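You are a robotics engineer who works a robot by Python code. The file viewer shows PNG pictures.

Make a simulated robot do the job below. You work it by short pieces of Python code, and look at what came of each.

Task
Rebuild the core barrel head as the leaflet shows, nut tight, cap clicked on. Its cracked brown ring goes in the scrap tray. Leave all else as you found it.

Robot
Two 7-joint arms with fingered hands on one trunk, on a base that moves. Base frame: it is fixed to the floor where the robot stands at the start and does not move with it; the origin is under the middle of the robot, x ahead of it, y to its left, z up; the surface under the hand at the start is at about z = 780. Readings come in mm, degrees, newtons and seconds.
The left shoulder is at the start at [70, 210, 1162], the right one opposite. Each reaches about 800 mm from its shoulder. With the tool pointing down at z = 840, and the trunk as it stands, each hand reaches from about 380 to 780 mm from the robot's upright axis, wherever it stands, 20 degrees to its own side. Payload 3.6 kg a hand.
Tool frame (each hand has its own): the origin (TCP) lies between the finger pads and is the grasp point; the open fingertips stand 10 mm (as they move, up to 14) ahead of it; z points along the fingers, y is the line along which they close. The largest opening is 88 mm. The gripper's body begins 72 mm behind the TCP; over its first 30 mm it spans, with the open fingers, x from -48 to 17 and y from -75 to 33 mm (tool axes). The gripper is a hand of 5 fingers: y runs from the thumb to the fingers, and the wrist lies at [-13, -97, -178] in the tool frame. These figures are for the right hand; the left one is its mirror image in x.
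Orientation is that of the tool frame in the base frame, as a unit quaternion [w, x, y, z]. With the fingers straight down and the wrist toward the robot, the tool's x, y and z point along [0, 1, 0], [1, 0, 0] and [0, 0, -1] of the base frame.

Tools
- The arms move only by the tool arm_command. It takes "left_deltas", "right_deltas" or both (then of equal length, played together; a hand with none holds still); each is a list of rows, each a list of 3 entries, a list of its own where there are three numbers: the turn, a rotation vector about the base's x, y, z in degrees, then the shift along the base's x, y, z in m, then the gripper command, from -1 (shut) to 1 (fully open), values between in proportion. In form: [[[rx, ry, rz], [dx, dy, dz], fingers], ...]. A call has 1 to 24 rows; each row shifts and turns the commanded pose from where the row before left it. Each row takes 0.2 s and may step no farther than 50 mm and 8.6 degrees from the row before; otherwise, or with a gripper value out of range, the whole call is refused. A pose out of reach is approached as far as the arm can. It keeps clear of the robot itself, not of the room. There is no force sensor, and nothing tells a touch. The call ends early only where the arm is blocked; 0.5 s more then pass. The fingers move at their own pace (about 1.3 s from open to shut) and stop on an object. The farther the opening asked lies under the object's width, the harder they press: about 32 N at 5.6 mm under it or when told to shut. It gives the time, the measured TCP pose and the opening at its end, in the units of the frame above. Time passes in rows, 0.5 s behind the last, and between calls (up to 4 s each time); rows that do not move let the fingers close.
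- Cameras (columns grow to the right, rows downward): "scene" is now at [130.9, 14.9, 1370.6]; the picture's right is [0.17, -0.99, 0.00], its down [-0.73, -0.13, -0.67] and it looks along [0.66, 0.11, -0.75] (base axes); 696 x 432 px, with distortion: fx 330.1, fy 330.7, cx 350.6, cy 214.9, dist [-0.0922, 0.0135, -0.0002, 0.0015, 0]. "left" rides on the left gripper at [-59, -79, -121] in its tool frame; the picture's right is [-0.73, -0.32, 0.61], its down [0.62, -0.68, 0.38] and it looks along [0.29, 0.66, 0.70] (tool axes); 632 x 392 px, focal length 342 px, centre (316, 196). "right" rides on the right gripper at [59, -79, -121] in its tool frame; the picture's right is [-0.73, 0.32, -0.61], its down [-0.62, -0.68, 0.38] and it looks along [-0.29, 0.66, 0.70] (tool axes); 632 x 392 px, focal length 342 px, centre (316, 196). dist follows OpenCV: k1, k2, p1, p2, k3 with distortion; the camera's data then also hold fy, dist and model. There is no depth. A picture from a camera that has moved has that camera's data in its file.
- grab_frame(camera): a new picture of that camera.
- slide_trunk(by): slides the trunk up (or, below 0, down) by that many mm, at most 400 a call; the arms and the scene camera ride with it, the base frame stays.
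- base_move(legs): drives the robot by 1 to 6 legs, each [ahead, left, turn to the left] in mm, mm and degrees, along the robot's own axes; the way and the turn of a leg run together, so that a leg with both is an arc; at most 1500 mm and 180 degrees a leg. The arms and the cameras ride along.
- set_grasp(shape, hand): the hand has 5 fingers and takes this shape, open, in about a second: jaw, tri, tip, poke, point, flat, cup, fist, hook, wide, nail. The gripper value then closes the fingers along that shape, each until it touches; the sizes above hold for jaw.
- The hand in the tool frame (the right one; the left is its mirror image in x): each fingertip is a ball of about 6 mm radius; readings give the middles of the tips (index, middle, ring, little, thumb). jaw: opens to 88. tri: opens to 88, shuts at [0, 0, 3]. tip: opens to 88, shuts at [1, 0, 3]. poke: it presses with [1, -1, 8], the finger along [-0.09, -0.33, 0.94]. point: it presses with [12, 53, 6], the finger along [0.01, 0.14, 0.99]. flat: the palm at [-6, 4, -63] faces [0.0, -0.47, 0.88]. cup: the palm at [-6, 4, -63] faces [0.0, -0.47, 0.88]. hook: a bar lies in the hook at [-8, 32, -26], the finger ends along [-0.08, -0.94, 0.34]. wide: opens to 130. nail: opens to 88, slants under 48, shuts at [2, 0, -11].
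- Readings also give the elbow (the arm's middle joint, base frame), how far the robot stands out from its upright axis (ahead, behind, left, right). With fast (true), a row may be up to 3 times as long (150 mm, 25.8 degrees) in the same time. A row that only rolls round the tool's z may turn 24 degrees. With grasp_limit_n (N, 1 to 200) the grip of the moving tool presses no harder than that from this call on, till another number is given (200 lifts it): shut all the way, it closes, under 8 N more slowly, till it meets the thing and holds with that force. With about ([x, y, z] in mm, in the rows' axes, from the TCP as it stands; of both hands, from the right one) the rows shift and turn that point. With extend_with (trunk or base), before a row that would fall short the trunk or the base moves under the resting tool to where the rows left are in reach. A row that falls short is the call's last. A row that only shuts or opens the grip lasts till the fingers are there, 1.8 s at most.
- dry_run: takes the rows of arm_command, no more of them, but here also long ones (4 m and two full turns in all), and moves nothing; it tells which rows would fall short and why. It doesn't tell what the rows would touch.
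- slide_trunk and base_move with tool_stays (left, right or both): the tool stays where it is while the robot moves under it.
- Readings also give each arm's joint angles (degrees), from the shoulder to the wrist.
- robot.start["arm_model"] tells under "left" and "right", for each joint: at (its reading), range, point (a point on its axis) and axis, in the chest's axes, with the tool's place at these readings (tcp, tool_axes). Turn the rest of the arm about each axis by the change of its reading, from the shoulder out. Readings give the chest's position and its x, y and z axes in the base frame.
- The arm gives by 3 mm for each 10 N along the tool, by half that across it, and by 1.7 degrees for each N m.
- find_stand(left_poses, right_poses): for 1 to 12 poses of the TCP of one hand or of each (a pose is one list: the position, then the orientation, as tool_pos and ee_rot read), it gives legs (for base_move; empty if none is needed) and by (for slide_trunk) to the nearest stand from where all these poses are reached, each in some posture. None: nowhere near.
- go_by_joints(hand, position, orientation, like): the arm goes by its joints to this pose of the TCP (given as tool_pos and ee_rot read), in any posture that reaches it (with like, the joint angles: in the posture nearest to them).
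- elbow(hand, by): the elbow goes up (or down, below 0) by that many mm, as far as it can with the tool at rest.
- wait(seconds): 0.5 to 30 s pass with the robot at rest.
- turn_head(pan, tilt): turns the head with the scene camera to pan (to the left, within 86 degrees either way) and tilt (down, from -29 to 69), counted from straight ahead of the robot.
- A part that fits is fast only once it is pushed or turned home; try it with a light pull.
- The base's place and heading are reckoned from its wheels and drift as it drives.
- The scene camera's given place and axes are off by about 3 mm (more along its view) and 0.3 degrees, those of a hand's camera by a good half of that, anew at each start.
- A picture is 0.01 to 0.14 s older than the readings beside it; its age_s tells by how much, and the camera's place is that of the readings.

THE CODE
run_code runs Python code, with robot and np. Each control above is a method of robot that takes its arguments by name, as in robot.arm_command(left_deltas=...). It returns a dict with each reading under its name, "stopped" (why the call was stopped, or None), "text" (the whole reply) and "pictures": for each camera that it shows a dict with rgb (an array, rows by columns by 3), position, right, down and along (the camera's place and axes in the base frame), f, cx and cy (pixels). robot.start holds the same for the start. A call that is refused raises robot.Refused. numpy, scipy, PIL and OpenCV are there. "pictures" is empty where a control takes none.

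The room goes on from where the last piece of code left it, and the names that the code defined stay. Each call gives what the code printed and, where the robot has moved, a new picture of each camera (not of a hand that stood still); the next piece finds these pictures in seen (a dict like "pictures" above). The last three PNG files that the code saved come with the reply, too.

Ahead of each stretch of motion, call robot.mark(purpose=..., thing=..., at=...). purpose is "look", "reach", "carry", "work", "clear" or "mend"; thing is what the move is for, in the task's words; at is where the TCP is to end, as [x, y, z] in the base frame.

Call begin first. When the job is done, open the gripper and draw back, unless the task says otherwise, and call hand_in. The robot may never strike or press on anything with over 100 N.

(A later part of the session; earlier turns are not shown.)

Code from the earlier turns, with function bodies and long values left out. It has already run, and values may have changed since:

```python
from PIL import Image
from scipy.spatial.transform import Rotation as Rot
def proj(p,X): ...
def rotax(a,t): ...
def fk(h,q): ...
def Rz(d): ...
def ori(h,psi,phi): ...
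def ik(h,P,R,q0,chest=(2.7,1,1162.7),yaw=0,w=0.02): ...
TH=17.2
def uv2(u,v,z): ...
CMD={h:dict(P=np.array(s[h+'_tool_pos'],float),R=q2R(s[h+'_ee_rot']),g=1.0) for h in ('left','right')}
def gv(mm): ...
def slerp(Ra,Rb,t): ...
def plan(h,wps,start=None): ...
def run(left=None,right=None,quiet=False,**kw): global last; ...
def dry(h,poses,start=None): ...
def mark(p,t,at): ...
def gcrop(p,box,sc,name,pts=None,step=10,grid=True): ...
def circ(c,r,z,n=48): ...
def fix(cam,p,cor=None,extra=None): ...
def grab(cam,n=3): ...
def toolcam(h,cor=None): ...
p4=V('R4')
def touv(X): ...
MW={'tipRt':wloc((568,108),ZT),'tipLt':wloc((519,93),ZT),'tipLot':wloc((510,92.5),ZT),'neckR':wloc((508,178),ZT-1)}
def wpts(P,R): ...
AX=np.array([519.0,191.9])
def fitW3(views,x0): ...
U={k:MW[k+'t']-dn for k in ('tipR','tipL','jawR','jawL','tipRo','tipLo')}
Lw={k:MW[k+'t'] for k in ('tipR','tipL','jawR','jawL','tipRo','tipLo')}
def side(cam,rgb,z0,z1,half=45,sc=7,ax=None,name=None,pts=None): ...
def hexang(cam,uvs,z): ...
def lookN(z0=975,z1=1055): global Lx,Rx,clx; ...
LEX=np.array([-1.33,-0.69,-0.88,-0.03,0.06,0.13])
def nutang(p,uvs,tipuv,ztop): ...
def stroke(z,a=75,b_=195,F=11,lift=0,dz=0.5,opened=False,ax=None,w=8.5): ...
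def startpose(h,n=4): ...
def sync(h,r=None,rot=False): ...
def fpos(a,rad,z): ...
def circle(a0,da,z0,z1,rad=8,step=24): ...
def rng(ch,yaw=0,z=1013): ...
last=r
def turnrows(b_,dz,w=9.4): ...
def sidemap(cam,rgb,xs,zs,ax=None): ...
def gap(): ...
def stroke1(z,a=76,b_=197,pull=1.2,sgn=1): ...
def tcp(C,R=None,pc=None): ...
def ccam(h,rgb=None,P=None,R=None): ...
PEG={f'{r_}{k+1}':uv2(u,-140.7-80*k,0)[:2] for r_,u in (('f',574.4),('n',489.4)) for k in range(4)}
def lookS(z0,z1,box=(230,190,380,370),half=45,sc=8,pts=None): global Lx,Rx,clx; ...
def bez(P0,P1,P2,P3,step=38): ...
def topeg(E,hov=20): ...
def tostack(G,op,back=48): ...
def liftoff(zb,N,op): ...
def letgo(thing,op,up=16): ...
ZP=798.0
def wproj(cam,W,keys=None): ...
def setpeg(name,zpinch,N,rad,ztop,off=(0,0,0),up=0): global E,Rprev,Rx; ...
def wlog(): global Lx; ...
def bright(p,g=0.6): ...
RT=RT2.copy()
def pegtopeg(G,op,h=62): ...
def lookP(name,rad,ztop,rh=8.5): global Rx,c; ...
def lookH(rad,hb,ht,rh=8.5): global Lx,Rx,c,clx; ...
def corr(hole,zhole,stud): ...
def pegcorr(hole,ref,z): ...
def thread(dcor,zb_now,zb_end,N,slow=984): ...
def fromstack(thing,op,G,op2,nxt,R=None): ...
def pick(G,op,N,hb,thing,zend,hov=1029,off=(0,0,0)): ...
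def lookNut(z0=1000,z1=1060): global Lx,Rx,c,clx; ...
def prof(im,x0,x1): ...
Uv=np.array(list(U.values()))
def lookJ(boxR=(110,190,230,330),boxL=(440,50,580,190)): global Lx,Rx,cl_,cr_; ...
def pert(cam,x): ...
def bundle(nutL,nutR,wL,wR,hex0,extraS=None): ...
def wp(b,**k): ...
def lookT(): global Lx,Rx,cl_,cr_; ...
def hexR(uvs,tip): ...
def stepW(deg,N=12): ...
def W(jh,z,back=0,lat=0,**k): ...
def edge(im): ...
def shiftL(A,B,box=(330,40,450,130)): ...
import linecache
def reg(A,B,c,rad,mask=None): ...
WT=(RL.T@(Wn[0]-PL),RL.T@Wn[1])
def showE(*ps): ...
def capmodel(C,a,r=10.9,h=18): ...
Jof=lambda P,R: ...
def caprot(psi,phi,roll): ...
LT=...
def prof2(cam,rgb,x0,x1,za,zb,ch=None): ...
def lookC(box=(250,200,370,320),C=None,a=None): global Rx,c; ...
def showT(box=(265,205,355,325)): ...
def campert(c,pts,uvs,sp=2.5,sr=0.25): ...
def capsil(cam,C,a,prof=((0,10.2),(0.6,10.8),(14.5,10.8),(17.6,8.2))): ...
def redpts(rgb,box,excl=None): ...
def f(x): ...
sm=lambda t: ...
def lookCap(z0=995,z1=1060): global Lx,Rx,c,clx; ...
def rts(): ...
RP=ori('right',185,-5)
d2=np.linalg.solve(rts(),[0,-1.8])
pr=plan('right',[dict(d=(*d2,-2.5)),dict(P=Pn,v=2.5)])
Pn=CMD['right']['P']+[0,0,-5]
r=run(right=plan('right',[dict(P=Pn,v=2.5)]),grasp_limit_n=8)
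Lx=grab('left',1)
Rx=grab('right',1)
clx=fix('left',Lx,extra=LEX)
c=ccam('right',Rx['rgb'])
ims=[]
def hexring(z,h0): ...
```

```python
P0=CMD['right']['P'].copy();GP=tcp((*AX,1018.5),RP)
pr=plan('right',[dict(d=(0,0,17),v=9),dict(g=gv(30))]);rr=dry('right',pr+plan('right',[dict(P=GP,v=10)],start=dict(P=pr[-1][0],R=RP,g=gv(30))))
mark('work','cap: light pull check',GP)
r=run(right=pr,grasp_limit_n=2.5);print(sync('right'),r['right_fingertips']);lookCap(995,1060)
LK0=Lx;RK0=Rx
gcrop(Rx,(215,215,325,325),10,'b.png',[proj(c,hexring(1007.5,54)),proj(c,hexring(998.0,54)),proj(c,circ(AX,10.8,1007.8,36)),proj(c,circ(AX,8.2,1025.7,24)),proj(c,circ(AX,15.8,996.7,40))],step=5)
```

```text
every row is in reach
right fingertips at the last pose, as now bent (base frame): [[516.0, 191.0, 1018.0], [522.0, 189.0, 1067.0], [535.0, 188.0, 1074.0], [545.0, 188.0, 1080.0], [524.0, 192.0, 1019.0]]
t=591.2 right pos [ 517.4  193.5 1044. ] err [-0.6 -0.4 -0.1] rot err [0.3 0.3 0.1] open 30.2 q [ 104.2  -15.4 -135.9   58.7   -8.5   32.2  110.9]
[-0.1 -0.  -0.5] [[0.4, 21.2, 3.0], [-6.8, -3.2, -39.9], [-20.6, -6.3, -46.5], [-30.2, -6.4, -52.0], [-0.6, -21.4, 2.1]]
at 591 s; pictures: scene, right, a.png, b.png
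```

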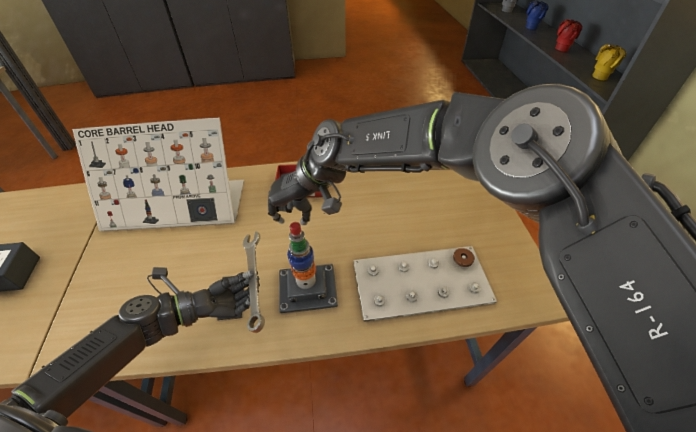

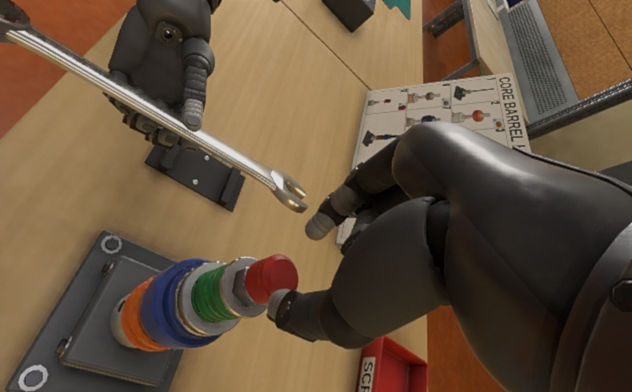

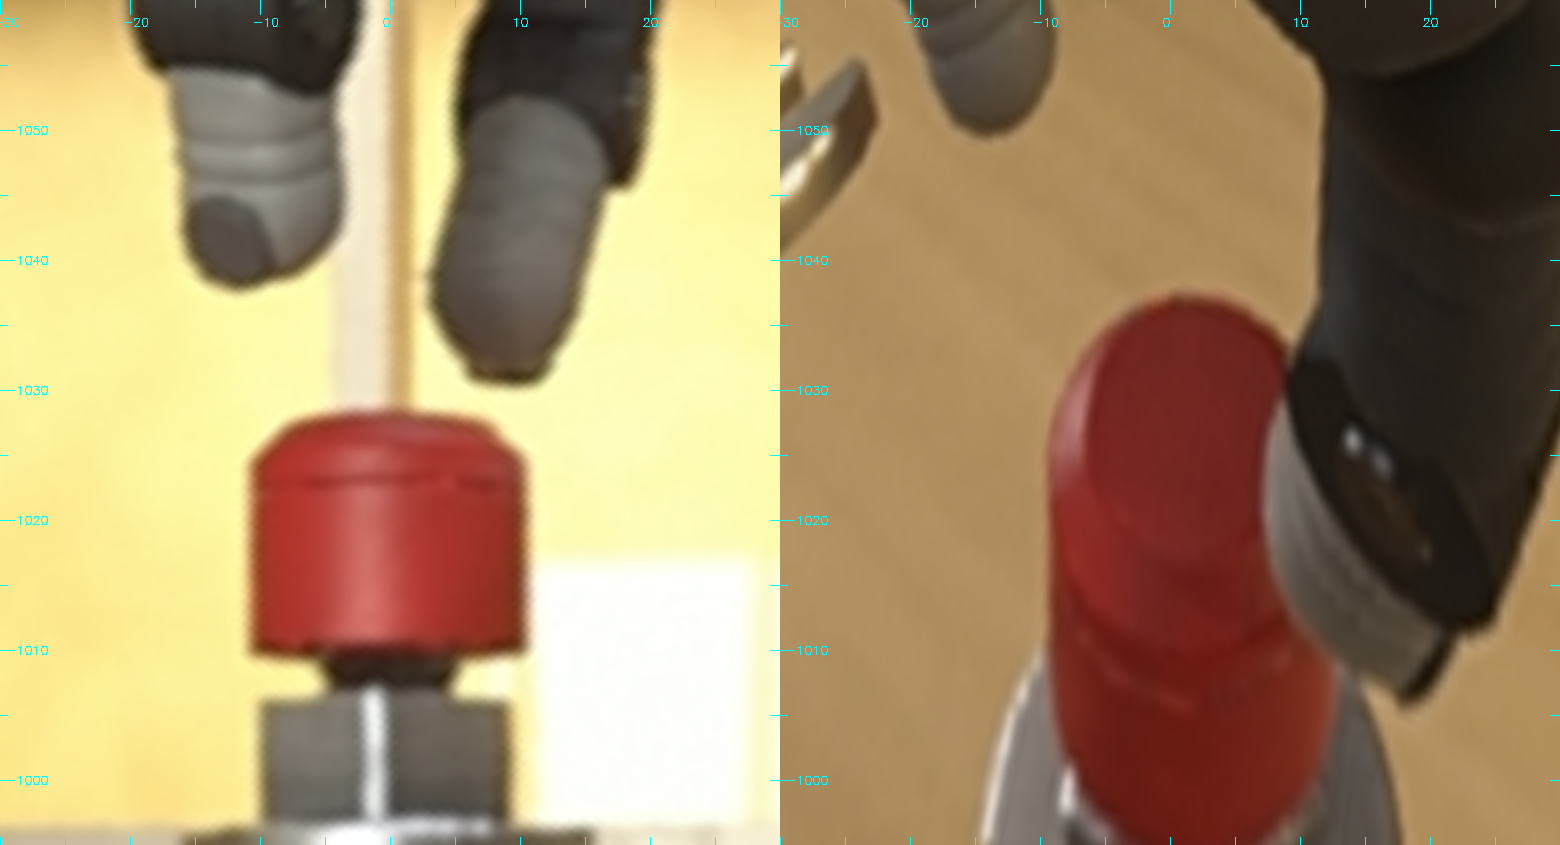

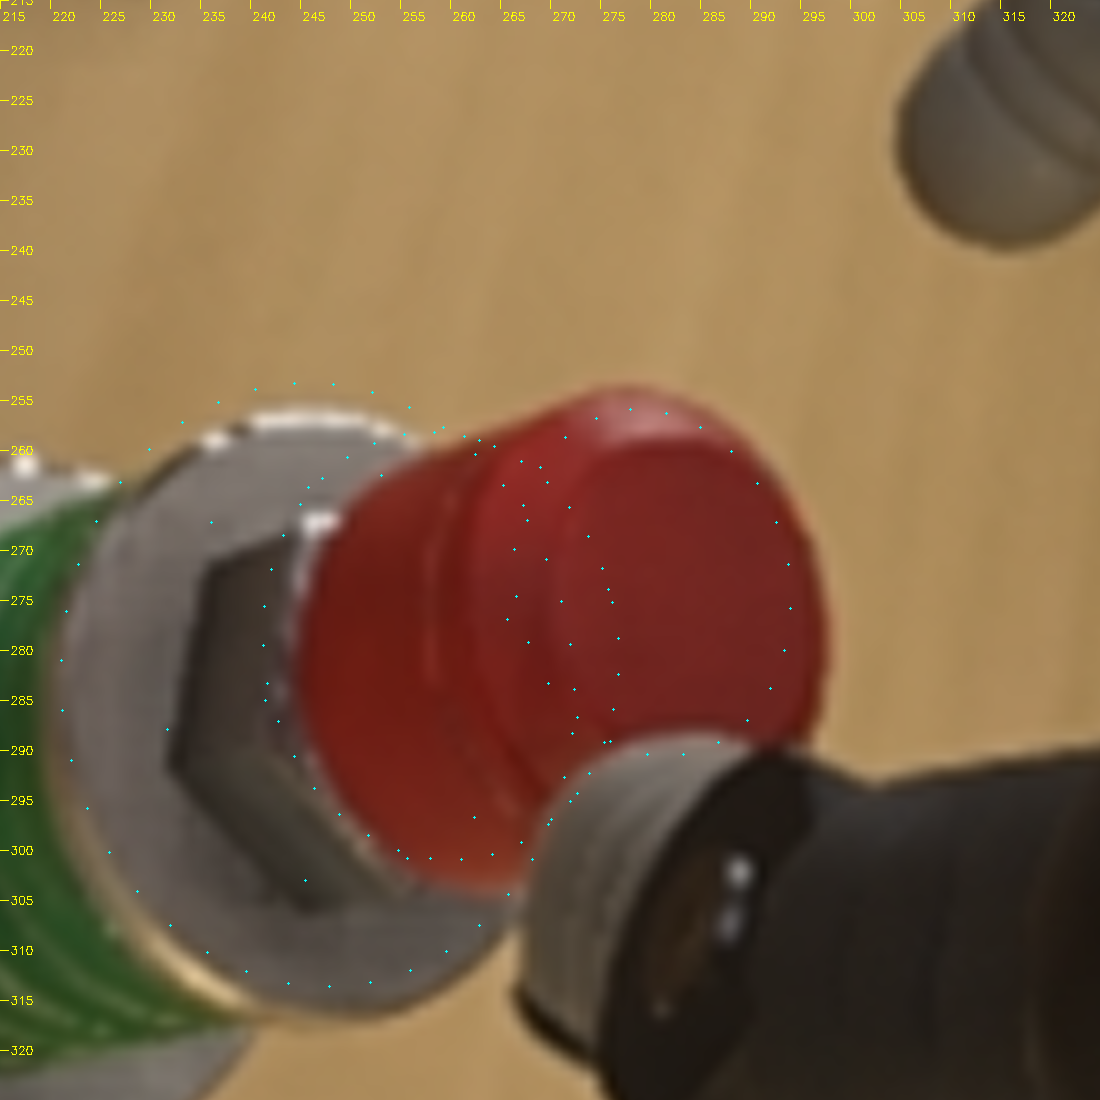

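```python
GP=tcp((*AX,1018.0),RP)+[0.3,-0.3,0]
mark('work','cap: light pull check',GP)
r=run(right=plan('right',[dict(P=GP,v=10),dict(g=-1)]),grasp_limit_n=3);print(sync('right'),r['right_fingertips'],r['right_opening'])
Lx=grab('left',2);i0=side(fix('left',Lx,extra=LEX),Lx['rgb'],995,1045,30,13)
r=run(right=plan('right',[dict(d=(0,0,4),v=2)]),grasp_limit_n=3);print(sync('right'),r['right_fingertips'],r['right_opening'],'L',r['left_fingertips'])
Lx=grab('left',2);i1=side(fix('left',Lx,extra=LEX),Lx['rgb'],995,1045,30,13)
Image.fromarray(np.hstack([i0,i1])).save('a.png')
Image.fromarray(np.hstack([gcrop(p,(170,50,540,392),2.2,None,step=20) for p in (LT,Lx)])).save('b.png')
```

```text
t=593.5 right pos [ 518.1  192.5 1021. ] err [-1.   0.6  0.1] rot err [ 0.3  0.3 -0. ] open 13.7 q [ 100.   -14.3 -133.3   57.   -15.5   32.   113.3]
[-0.1  0.2 -0.1] [[0.1, 12.3, 3.9], [-7.3, -3.0, -43.5], [-21.0, -6.2, -49.6], [-31.0, -6.9, -54.7], [0.0, -15.8, 2.3]] 13.7
t=594.4 right pos [ 520.1  193.1 1022.9] err [ 1.1  1.1 -1.9] rot err [0.3 0.3 0.1] open 12.8 q [  98.8  -13.6 -131.2   56.8  -19.8   32.4  115.5]
[-0.1 -0.2  0.1] [[0.1, 12.3, 3.9], [-7.3, -3.0, -43.5], [-21.1, -4.4, -50.5], [-31.0, -5.6, -55.0], [1.0, -16.7, 2.9]] 12.8 L [[-3.9, 6.9, 4.2], [9.1, 5.2, 2.8], [23.7, 2.0, 1.1], [36.2, 2.0, -9.3], [0.5, -7.6, 1.9]]
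at 594 s; pictures: scene, right, a.png, b.png
```

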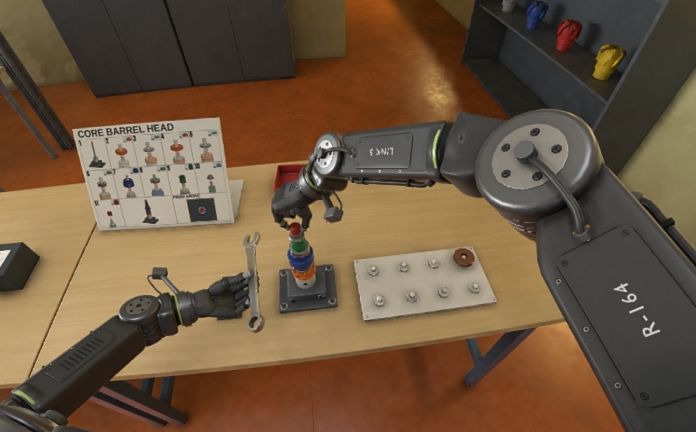

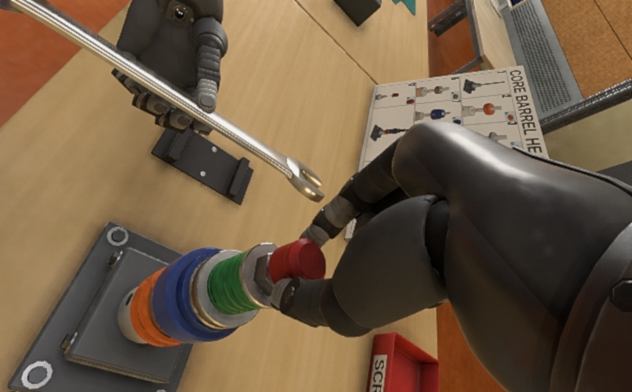

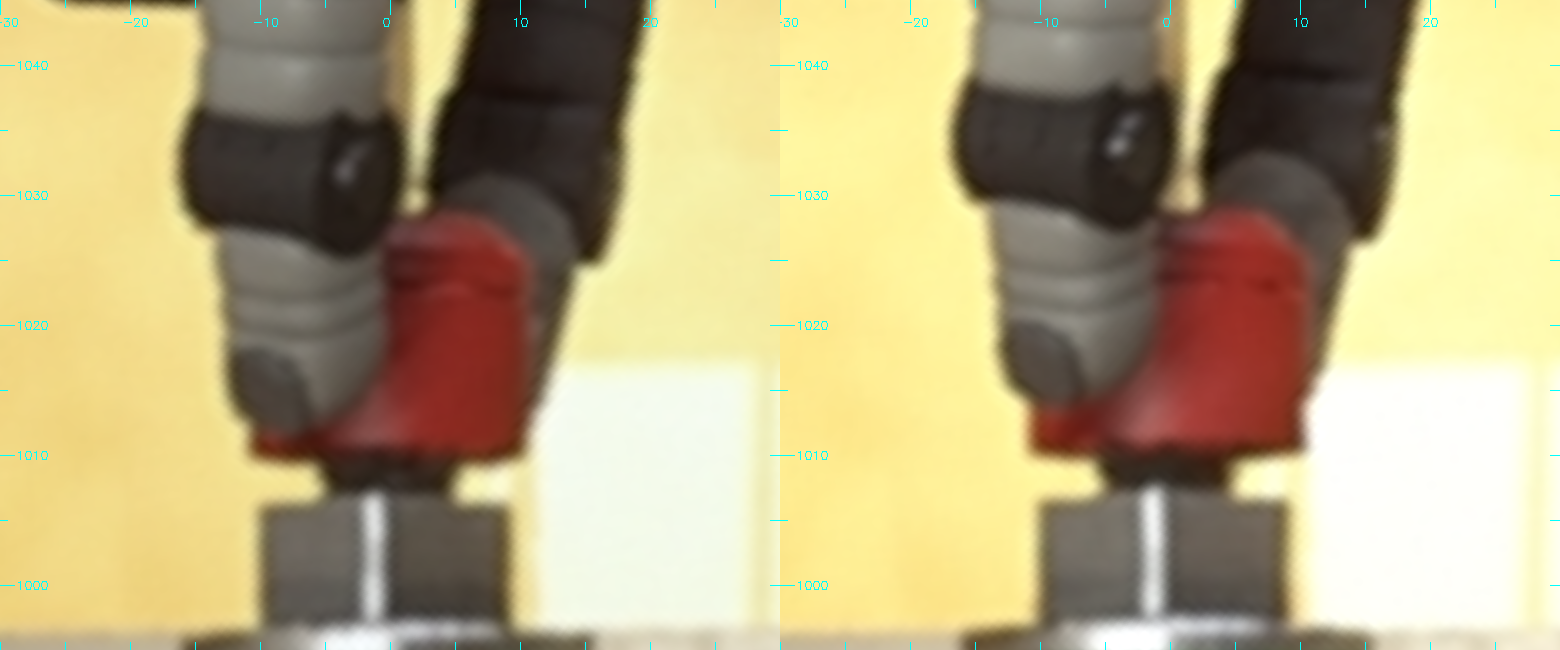

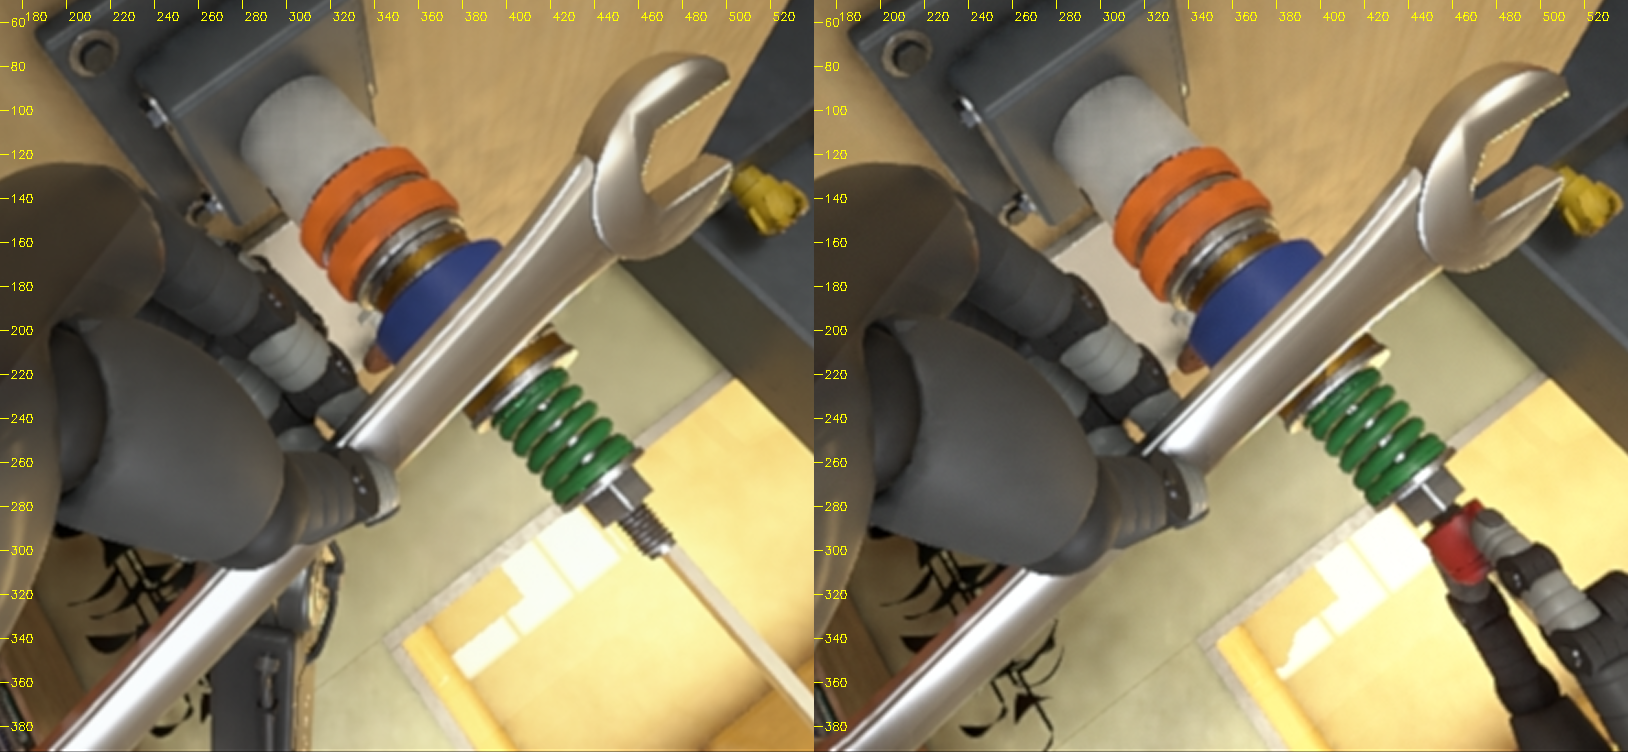

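```python
Lx=grab('left',5);Rx=grab('right',5);Sx=grab('scene',5)
cl_=fix('left',Lx,extra=LEX);cr_=ccam('right',Rx['rgb']);PL,RL=CMD['left']['P'],CMD['left']['R'];cl_=ccam('left',Lx['rgb'])
W0=(PL+RL@WT[0],RL@WT[1]);ex=np.array([[-104.2,0,-1],[-60,8.3,0],[-60,-8.3,0],[45,8.3,0],[45,-8.3,0]])
a=gcrop(Lx,(430,65,540,185),7,None,[proj(cl_,W0[0]+Uv@W0[1].T)],step=5);b=gcrop(Rx,(0,0,340,215),840/215,None,[proj(cr_,W0[0]+np.vstack([Uv,ex])@W0[1].T)],step=20)
Image.fromarray(np.hstack([a,b[:840]])).save('a.png');cs_=fix('scene',Sx);gcrop(Sx,(215,225,285,340),9,'b.png',[proj(cs_,W0[0]+np.vstack([Uv,ex])@W0[1].T)],step=5)
```

```text
at 594 s; pictures: b.png
```

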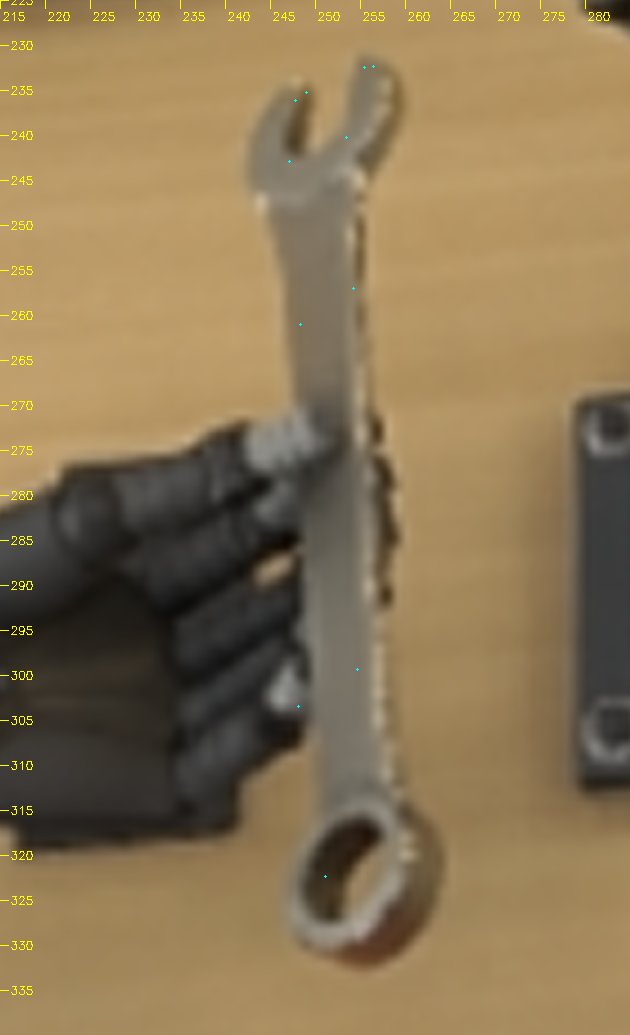

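```python
gcrop(Lx,(430,65,540,185),8,'d.png',[proj(cl_,W0[0]+Uv@W0[1].T)],step=5)
gcrop(Rx,(0,0,340,215),4.5,'e.png',[proj(cr_,W0[0]+np.vstack([Uv,ex])@W0[1].T)],step=20)
gcrop(Lx,(170,170,420,392),4,'f.png',step=10)
```

```text
at 594 s; pictures: d.png, e.png, f.png
```

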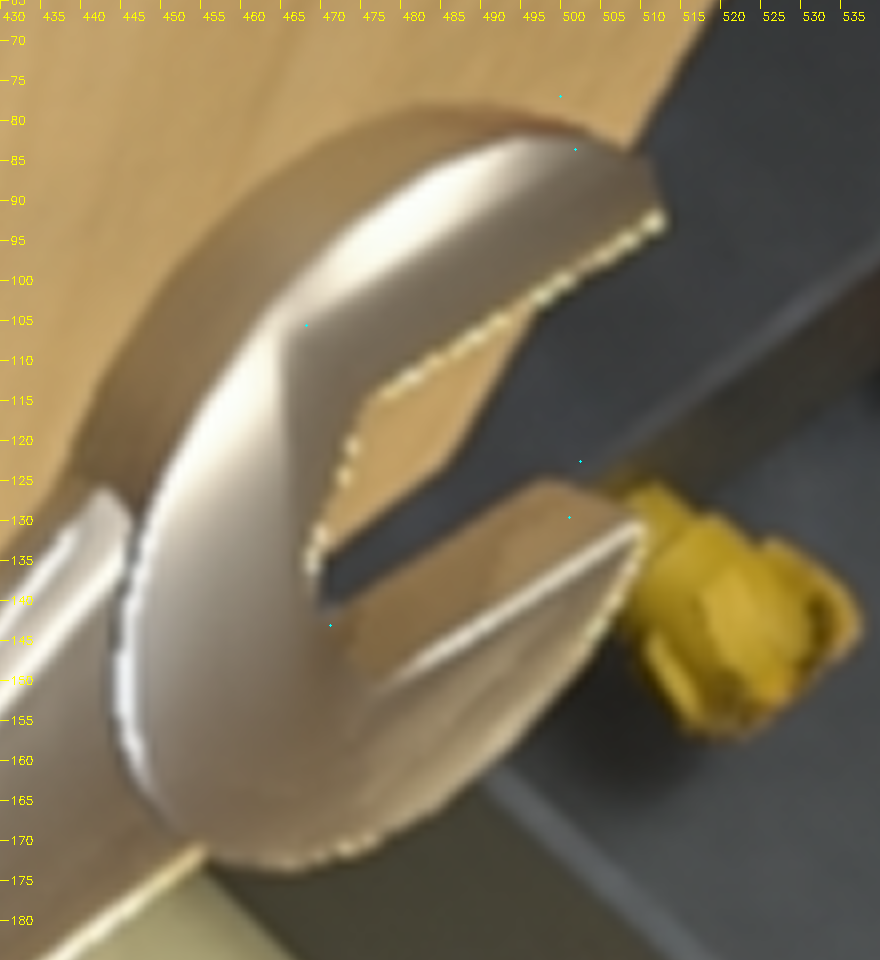

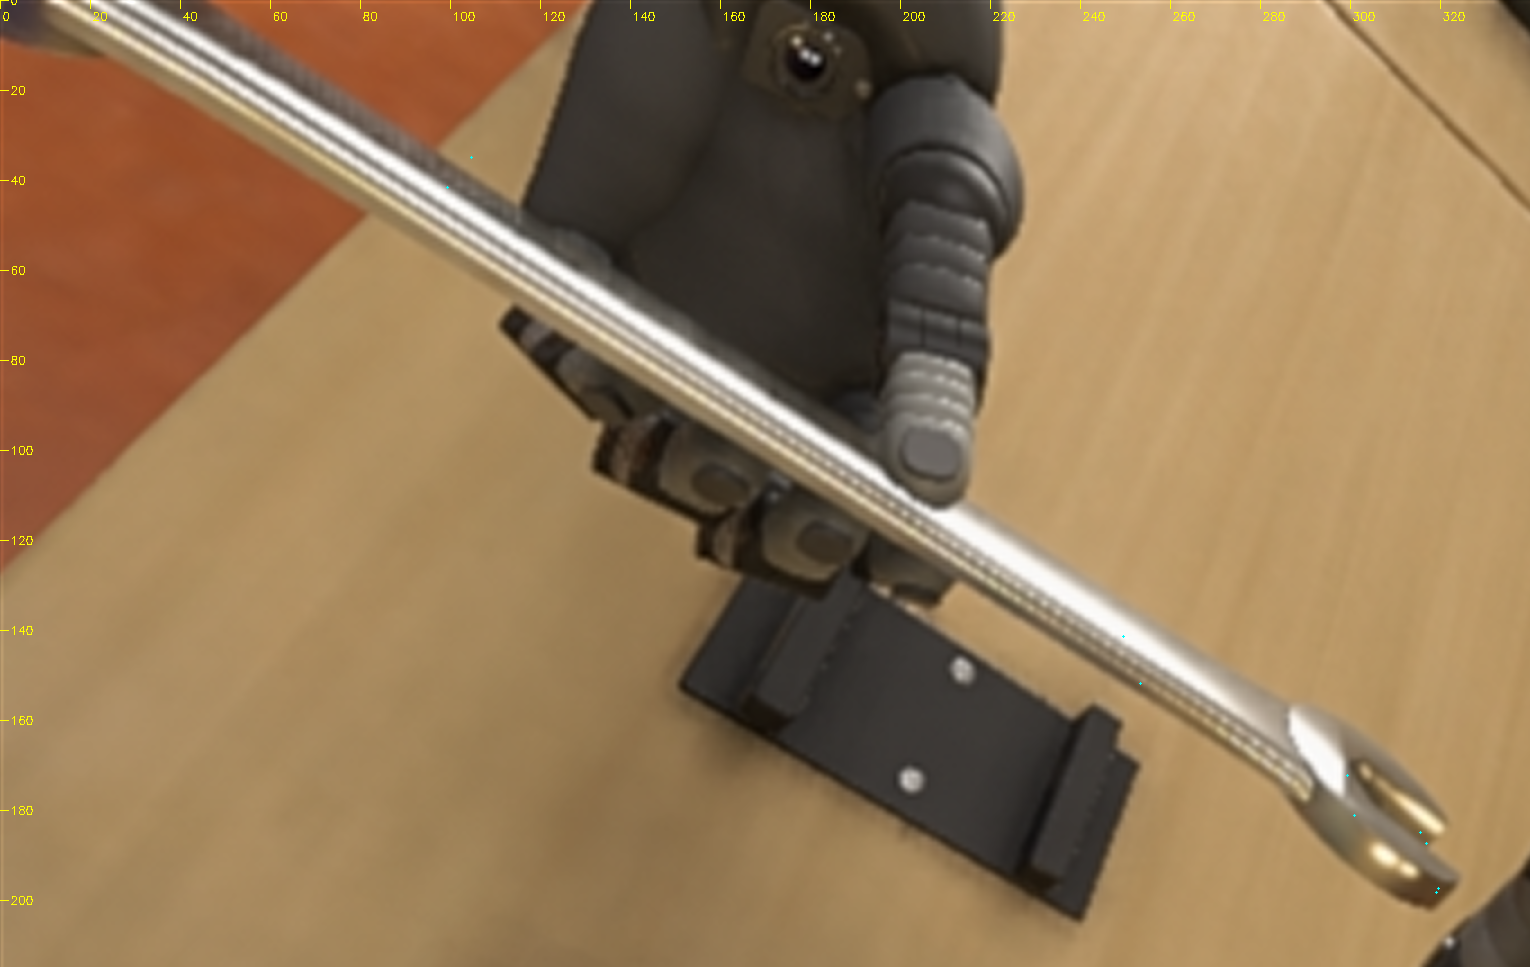

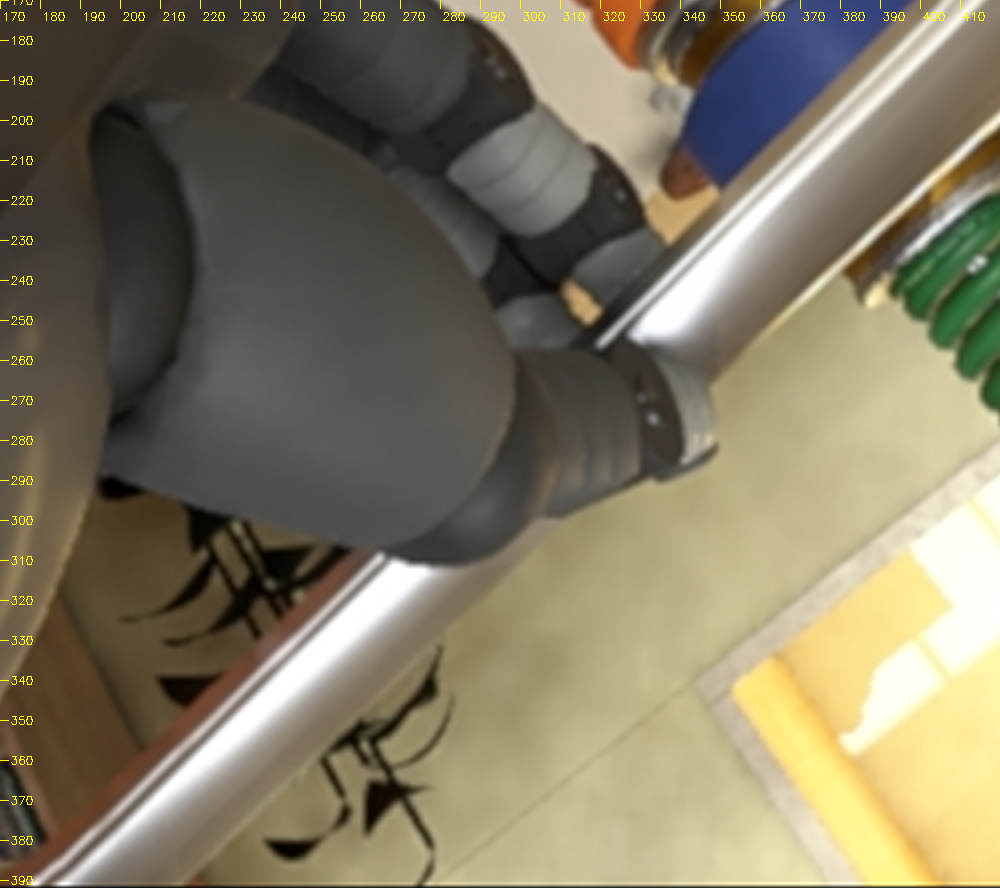

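```python
obsL=[(U['tipR'],(512.3,92.7)),(U['jawR'],(476,115)),(U['tipL'],(510,131)),(U['jawL'],(476.5,152)),(Lw['tipL'],(498.5,125)),(MW['neckRm'],(442.5,126))]
obsR=[(U['tipR'],(321,183)),(U['tipL'],(323.5,195.5))];obsS=[((-104.2,0,-1),(255,323))]
Wn=fitW3([(cl_,obsL,[],1),(cr_,obsR,[],0.3),(cs_,obsS,[],0.5)],W0);WT=(RL.T@(Wn[0]-PL),RL.T@Wn[1]);print(WT[0],np.round(WT[1],3).tolist())
print('tips in wrench frame\n',(np.array(last['left_fingertips'])-WT[0])@WT[1])
UD=Rz(TH)@np.array([1.,0,0]);VD=Rz(TH)@np.array([0,1.,0])
def restpose(lean,z,u=555,v=224,pitch=0,yaw=0):
    """wrench on edge, top leaning to -v by 'lean' degrees"""
    Rw=Rz(yaw)@rotax(VD,np.radians(pitch))@rotax(UD,np.radians(lean))@np.array([UD,[0,0,-1.],VD]).T;Rt=Rw@WT[1].T
    return np.array(uv2(u,v,z))-Rt@WT[0],Rt,Rw
P,R,Rw=restpose(20,802);print(np.linalg.det(Rw),Rw[:,2],'top dir',-Rw[:,1]@VD)
ch=np.array(last['chest position']);print(ch,last['trunk travel left (down, up)'])
qa=np.array([16.7,-11,27,83.5,-50.5,-81,85.6])
for dzc in (0,-60,-120):
  for yaw in (0,-10):
    row=[]
    for lean in (-10,0,10,20,30):
        P,R,Rw=restpose(lean,802,yaw=yaw);q,e,m=ik('left',P,R,qa,ch+[0,0,dzc]);row.append((lean,round(e,1),round(m),q.round(0).tolist() if lean in(0,20) else ''))
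    print(dzc,yaw,row)
```

```text
res [-0.  -0.1  0.6  0.1  0.  -0.3  0.4 -0.6 -0.7  1.1 -0.4  0.1  0.1  0.1  0.  -0.4  0.4  0.2] sd [1.2 1.5 1.5 1.3 0.8 0.7]
[ 4.7 -1.3  3.2] [[-0.962, 0.139, 0.237], [0.221, -0.12, 0.968], [0.163, 0.983, 0.085]]
tips in wrench frame
 [[ 10.2  -1.2   6. ]
 [ -2.9  -0.6   7.3]
 [-17.9   0.2   7.5]
 [-31.6  -8.3   9.6]
 [  2.4  -1.1  -7.2]]
0.9999999999999999 [-0.3  0.9  0.3] top dir -0.3420201433256687
[   4.2    2.5 1303.9] [-837.0, 103.0]
0 0 [(-10, np.float64(0.0), 11, ''), (0, np.float64(0.0), 12, [13.0, -11.0, 24.0, 78.0, -58.0, -69.0, 85.0]), (10, np.float64(0.0), 11, ''), (20, np.float64(0.0), 9, [17.0, -14.0, 24.0, 62.0, -87.0, -70.0, 101.0]), (30, np.float64(0.0), 8, '')]
0 -10 [(-10, np.float64(0.0), 13, ''), (0, np.float64(0.0), 14, [8.0, -7.0, 18.0, 83.0, -49.0, -67.0, 79.0]), (10, np.float64(0.0), 15, ''), (20, np.float64(0.0), 14, [10.0, -9.0, 14.0, 70.0, -77.0, -67.0, 95.0]), (30, np.float64(0.0), 12, '')]
-60 0 [(-10, np.float64(0.0), 6, ''), (0, np.float64(0.0), 7, [15.0, -16.0, 27.0, 90.0, -60.0, -74.0, 74.0]), (10, np.float64(0.0), 7, ''), (20, np.float64(0.0), 6, [15.0, -17.0, 22.0, 78.0, -84.0, -73.0, 88.0]), (30, np.float64(0.0), 6, '')]
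-60 -10 [(-10, np.float64(0.0), 7, ''), (0, np.float64(0.0), 9, [9.0, -12.0, 22.0, 95.0, -51.0, -72.0, 67.0]), (10, np.float64(0.0), 11, ''), (20, np.float64(0.0), 11, [8.0, -12.0, 15.0, 85.0, -75.0, -69.0, 82.0]), (30, np.float64(0.0), 11, '')]
-120 0 [(-10, np.float64(0.0), 1, ''), (0, np.float64(0.0), 3, [19.0, -20.0, 30.0, 100.0, -63.0, -77.0, 64.0]), (10, np.float64(0.0), 3, ''), (20, np.float64(0.0), 4, [15.0, -19.0, 21.0, 90.0, -83.0, -76.0, 77.0]), (30, np.float64(0.0), 4, '')]
-120 -10 [(-10, np.float64(0.0), 3, ''), (0, np.float64(0.0), 5, [13.0, -17.0, 26.0, 104.0, -53.0, -76.0, 56.0]), (10, np.float64(0.0), 7, ''), (20, np.float64(0.0), 8, [9.0, -15.0, 15.0, 97.0, -74.0, -72.0, 71.0]), (30, np.float64(0.0), 9, '')]
at 594 s; pictures: none, as the robot has not moved
```

```python
tlc=toolcam('left')
def spr(z): return 11 if z>1008 else 16 if z>958 else 28
def clear(P,R,q):
    pts=fk('left',q)[2]+ch;wr,el=pts[5],pts[3]
    segs=[(wr+(el-wr)*t,40) for t in np.linspace(0,1,9)]+[(wr+(P+R@[14,-21,-87]-wr)*t,38) for t in np.linspace(0,1,5)]+[(P+R@tlc['position']-R@tlc['along']*15,22)]
    zs=np.arange(790,1030,5.);return [int(min(np.linalg.norm(np.c_[np.hypot(*(X[:2]-AX))-np.array([spr(z) for z in zs]),X[2]-zs],axis=1).min()-r for X,r in ss)) for ss in (segs[:9],segs[9:14],segs[14:])],np.array(touv(wr)).round(0)
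P=np.array([466,374,804.]);R=ori('left',17.2,9);q,e,m=ik('left',P,R,qa,ch);print('first pick',clear(P,R,q))
for (u,v,yaw) in ((555,226,0),(552,230,-4),(548,230,-8)):
    for lean in (-7,0,5,10,15,20):
        P,R,Rw=restpose(lean,802,u,v,yaw=yaw);q,e,m=ik('left',P,R,qa,ch);print(u,v,yaw,lean,round(m),clear(P,R,q))
```

```text
first pick ([35, 37, 58], array([515., 123., 978.]))
555 226 0 -7 11 ([59, 61, 51], array([497., 141., 979.]))
555 226 0 0 12 ([38, 40, 34], array([497., 120., 967.]))
555 226 0 5 11 ([26, 28, 24], array([497., 106., 957.]))
555 226 0 10 11 ([16, 18, 15], array([497.,  93., 946.]))
555 226 0 15 10 ([7, 9, 6], array([497.,  81., 934.]))
555 226 0 20 10 ([0, 2, 0], array([497.,  70., 921.]))
552 230 -4 -7 12 ([70, 72, 51], array([488., 149., 979.]))
552 230 -4 0 13 ([51, 53, 34], array([487., 128., 967.]))
552 230 -4 5 13 ([39, 41, 23], array([486., 114., 957.]))
552 230 -4 10 13 ([30, 32, 13], array([485., 101., 946.]))
552 230 -4 15 12 ([22, 24, 4], array([484.,  89., 934.]))
552 230 -4 20 12 ([16, 18, -3], array([483.,  78., 921.]))
548 230 -8 -7 13 ([78, 80, 49], array([478., 154., 979.]))
548 230 -8 0 14 ([61, 63, 32], array([476., 133., 967.]))
548 230 -8 5 14 ([51, 53, 21], array([474., 119., 957.]))
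548 230 -8 10 14 ([43, 45, 11], array([472., 106., 946.]))
548 230 -8 15 14 ([36, 38, 2], array([470.,  94., 934.]))
548 230 -8 20 13 ([31, 33, -5], array([469.,  83., 921.]))
at 594 s; pictures: none, as the robot has not moved
```

```python
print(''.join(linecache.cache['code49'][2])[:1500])
PE,RE,RwE=restpose(5,804.5,553,231,yaw=-2);PH=PE+[0,0,14]
qn=np.array(last['left_joint angles']);qe,e,m=ik('left',PH,RE,qa,ch);print(qn,qe,clear(PE,RE,qe))
qe2=qe.copy();qe2[4]+=180;qe2[5]*=-1;qe2[6]-=180
PL,RL=CMD['left']['P'],CMD['left']['R'];print('angle',np.degrees(np.linalg.norm(Rot.from_matrix(RE@RL.T).as_rotvec())))
def pathL(qend,ctrl,n=24):
    out=[];Ra=fk('left',qn)[1];Rb=fk('left',qend)[1]
    for i in range(1,n+1):
        t=i/n;s=min(1,t*1.08)
        if qend is None: R=slerp(RL,RE,s)
        else: R=slerp(RL@Ra.T,RE@Rb.T,s)@fk('left',qn+(qend-qn)*s)[1]
        P=(1-t)**3*PL+3*(1-t)**2*t*np.array(ctrl[0])+3*(1-t)*t*t*np.array(ctrl[1])+t**3*PH
        out.append((P,R,-1))
    return out
def showpath(pl):
    q=qn.copy();Rp=RL
    for k,(P,R,g) in enumerate(pl):
        q,e,m=ik('left',P,R,q,ch);w=wpts(P,R);a=np.degrees(np.linalg.norm(Rot.from_matrix(R@Rp.T).as_rotvec()));Rp=R
        if k%2: print(P,round(a,1),q.round(0),round(e,1),round(m),clear(P,R,q)[0],'wrench r',int(np.linalg.norm(w[:,:2]-AX,axis=1).min()),'low',int(w[:,2].min()))
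for qq in (qe,qe2):
    pl=pathL(qq,((400,350,990),(450,410,930)));showpath(pl);dry('left',pl)
```

```text
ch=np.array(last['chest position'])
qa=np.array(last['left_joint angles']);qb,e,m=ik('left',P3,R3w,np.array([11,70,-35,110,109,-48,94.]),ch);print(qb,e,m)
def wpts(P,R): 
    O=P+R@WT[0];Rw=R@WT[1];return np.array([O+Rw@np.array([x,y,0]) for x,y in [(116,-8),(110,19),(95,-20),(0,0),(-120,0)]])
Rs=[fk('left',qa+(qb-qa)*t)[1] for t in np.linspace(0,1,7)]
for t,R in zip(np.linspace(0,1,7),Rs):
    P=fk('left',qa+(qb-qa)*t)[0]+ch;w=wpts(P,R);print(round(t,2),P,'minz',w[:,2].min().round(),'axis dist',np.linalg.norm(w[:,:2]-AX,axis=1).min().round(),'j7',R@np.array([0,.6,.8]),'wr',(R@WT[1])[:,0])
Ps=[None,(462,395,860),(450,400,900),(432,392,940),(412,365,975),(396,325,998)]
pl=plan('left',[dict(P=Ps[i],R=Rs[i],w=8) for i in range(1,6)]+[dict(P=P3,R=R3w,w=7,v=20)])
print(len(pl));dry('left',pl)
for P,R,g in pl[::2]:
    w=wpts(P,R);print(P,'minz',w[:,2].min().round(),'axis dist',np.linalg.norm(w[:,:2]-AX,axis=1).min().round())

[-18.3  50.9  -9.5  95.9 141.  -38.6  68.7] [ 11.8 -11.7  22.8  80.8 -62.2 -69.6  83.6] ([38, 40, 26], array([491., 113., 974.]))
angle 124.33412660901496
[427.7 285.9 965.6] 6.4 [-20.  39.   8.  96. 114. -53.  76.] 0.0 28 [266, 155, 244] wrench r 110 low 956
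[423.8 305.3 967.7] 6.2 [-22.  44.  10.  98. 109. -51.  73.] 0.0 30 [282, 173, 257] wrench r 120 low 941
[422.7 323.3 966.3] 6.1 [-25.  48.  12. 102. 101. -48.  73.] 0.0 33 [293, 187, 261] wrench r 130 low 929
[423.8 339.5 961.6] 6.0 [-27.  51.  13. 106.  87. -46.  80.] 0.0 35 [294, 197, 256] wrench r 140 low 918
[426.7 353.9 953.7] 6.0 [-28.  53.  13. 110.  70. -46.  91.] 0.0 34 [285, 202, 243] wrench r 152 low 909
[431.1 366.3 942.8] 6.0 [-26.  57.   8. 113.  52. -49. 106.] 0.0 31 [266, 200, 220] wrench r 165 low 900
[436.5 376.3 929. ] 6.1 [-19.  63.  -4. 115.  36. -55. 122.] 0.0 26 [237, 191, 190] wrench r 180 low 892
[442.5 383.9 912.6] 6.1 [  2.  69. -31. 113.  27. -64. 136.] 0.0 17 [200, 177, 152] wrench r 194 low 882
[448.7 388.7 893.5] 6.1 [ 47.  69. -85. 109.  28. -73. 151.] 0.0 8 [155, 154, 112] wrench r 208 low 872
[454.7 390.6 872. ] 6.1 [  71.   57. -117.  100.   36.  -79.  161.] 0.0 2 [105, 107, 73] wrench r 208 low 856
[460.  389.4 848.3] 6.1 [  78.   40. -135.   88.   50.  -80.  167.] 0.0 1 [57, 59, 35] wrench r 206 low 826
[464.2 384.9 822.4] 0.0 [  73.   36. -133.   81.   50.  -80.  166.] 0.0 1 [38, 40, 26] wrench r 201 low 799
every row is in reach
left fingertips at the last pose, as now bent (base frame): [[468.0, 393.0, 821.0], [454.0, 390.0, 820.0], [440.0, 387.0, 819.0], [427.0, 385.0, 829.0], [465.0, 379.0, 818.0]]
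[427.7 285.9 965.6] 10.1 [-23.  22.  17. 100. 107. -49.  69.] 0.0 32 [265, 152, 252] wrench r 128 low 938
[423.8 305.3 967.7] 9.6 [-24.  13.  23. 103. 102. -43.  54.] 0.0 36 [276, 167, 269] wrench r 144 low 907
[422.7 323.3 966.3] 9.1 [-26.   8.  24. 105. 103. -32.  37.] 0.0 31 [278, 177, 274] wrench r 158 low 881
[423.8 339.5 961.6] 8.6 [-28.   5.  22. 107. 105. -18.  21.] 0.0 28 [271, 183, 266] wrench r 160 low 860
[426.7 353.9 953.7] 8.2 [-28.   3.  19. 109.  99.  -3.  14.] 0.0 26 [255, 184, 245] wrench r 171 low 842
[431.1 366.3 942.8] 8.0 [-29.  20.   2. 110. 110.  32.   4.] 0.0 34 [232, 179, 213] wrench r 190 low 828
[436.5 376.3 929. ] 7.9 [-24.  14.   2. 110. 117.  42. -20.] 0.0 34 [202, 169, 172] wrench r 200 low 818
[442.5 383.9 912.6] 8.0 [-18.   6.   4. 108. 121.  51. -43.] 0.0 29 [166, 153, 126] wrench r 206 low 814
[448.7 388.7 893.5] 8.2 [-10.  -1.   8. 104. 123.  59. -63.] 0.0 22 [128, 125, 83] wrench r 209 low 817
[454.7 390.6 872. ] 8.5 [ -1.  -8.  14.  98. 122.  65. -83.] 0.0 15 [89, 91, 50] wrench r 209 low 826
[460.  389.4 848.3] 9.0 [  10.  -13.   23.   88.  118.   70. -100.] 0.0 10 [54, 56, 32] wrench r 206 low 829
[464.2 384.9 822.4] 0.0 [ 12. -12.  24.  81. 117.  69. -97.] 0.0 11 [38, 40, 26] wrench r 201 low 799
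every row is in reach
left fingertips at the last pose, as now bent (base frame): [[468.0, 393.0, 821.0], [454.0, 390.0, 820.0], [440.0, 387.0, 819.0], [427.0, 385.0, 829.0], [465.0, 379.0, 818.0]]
at 594 s; pictures: scene
```

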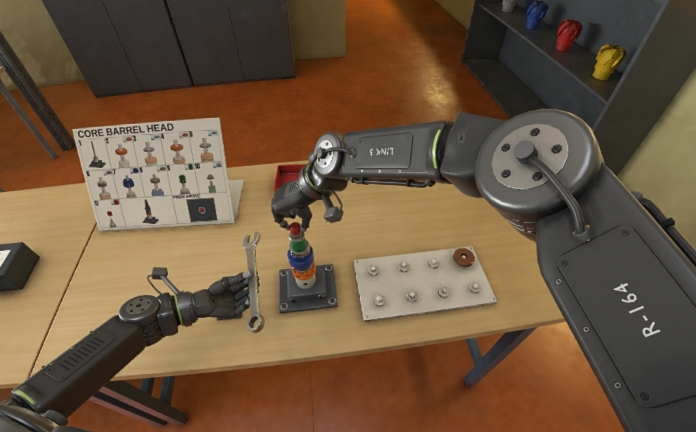

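```python
def tail():
    P2,R2,_=restpose(-6,808,553,231-27,yaw=-2)
    return [(PE,RE,-1),(P2,R2,0),(P2+[0,0,60],R2,0)]
for nm,qq in (('joint1',qe),('joint2',qe2)):
    pl=pathL(qq,((400,350,990),(450,410,930)),n=21);print(nm);dry('left',pl+tail())
pl=[]
for i in range(1,22):
    t=i/21;pl.append(((1-t)**3*PL+3*(1-t)**2*t*np.array((400,350,990))+3*(1-t)*t*t*np.array((450,410,930))+t**3*PH,slerp(RL,RE,min(1,t*1.08)),-1))
print('slerp');showpath(pl);dry('left',pl+tail())
```

```text
joint1
every row is in reach
left fingertips at the last pose, as now bent (base frame): [[476.0, 367.0, 869.0], [462.0, 364.0, 867.0], [448.0, 361.0, 867.0], [435.0, 360.0, 876.0], [473.0, 353.0, 869.0]]
joint2
left hand would fall short: row 24 (row 24: the arm would meet the robot's body; short by 6.0 mm and 0.0 degrees; another posture of the arm reaches the last pose; with extend_with the robot looks for a place from which the rows are in reach)
left fingertips at the last pose, as now bent (base frame): [[476.0, 367.0, 869.0], [462.0, 364.0, 867.0], [448.0, 361.0, 867.0], [435.0, 360.0, 876.0], [473.0, 353.0, 869.0]]
slerp
[427.  288.8 966.1] 6.4 [-23.  44.   8. 102. 106. -49.  93.] 0.0 32 [267, 158, 246] wrench r 120 low 956
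[423.3 310.6 967.6] 6.4 [-27.  54.   8. 107.  97. -45. 104.] 0.0 36 [279, 177, 253] wrench r 140 low 963
[422.9 330.4 964.6] 6.4 [-28.  62.   7. 110.  86. -46. 115.] 0.0 34 [278, 188, 250] wrench r 158 low 959
[425.3 348.  957.4] 6.4 [-24.  70.   2. 112.  74. -48. 127.] 0.0 32 [266, 193, 238] wrench r 176 low 948
[429.7 363.  946.2] 6.4 [ -9.  76. -16. 112.  63. -53. 137.] 0.0 28 [244, 191, 216] wrench r 190 low 934
[435.7 375.  931.2] 6.4 [ 26.  78. -54. 111.  54. -60. 145.] 0.0 21 [213, 182, 185] wrench r 199 low 915
[442.5 383.9 912.6] 6.4 [ 57.  73. -90. 109.  47. -68. 151.] 0.0 13 [173, 167, 146] wrench r 205 low 894
[449.6 389.2 890.6] 6.4 [  72.   63. -111.  103.   44.  -74.  158.] 0.0 7 [127, 129, 105] wrench r 208 low 870
[456.3 390.6 865.5] 6.4 [  78.   50. -127.   95.   47.  -79.  164.] 0.0 2 [81, 83, 65] wrench r 208 low 843
[461.9 387.9 837.5] 2.8 [  76.   38. -135.   84.   51.  -80.  167.] 0.0 1 [46, 48, 29] wrench r 204 low 814
every row is in reach
left fingertips at the last pose, as now bent (base frame): [[476.0, 367.0, 869.0], [462.0, 364.0, 867.0], [448.0, 361.0, 867.0], [435.0, 360.0, 876.0], [473.0, 353.0, 869.0]]
at 594 s; pictures: scene
```

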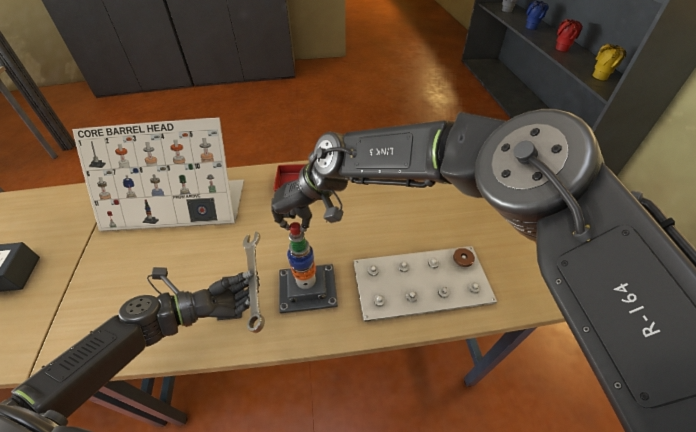

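```python
plW=pl
GR=tcp((*PEG['f4'],ZP+7));HR=GR+[0,0,24]
P0=CMD['right']['P'].copy();R0_=CMD['right']['R'].copy();A=P0+[0,0,26]
pr0=plan('right',[dict(P=P0+[0,0,-2.5],g=gv(32)),dict(g=gv(32)),dict(P=A,v=15)])
B=bez(A,A+[10,-70,35],HR+[0,30,130],HR,step=26);n=len(B)
pr=plan('right',[dict(P=p,v=50,w=8.5,R=slerp(R0_,RT,min(1,(i+1)/(n-2))),g=gv(32 if i<4 else 66)) for i,p in enumerate(B)],start=dict(P=A,R=R0_,g=gv(32)));print(len(pr0),len(pr))
print([(int(np.linalg.norm(P[:2]-AX)),int(P[2])) for P,R,g in pr])
rr=dry('right',pr0[-1:]+pr+[(GR,RT,0)])
if 'every row' in rr['text']:
    mark('clear','cap',A);run(right=pr0,quiet=True,grasp_limit_n=10)
    mark('carry','wrench, back to its rest',PE)
    r=run(left=plW,right=pr,grasp_limit_n=10);print(sync('left'),sync('right'),r['left_fingertips'])
    Lx=grab('left',5);Sx=grab('scene',5);cl_=ccam('left',Lx['rgb'])
    Image.fromarray(Lx['rgb']).resize((1580,980),Image.BICUBIC).save('a.png')
```

```text
4 21
[(13, 1055), (30, 1056), (50, 1056), (72, 1053), (95, 1048), (119, 1042), (145, 1034), (170, 1024), (197, 1014), (223, 1002), (249, 989), (274, 975), (298, 960), (321, 944), (342, 928), (361, 911), (377, 894), (391, 877), (401, 860), (408, 845), (412, 831)]
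every row is in reach
right fingertips at the last pose, as now bent (base frame): [[674.0, -197.0, 805.0], [650.0, -223.0, 841.0], [644.0, -238.0, 839.0], [640.0, -248.0, 837.0], [646.0, -188.0, 805.0]]
t=600.7 left pos [464.1 384.1 822.1] err [-0.1 -0.8 -0.3] rot err [-0.4  0.3  0.1] open 0.2 q [  74.2   36.6 -133.6   81.8   50.7  -79.4  166.4]
t=600.7 right pos [ 660.9 -195.8  830.8] err [-0.2 -0.3 -0.6] rot err [ 0.1 -0.2 -0. ] open 64.4 q [  62.    28.1 -109.9   46.8   -8.    -1.5  148.9]
[ 0.1  0.2 -0. ] [0.1 0.  0.1] [[-5.6, 7.1, 2.7], [8.7, 3.6, 4.1], [23.6, 1.3, 0.7], [36.2, 2.0, -9.3], [0.5, -7.6, 1.9]]
at 601 s; pictures: scene, right, left, a.png
```

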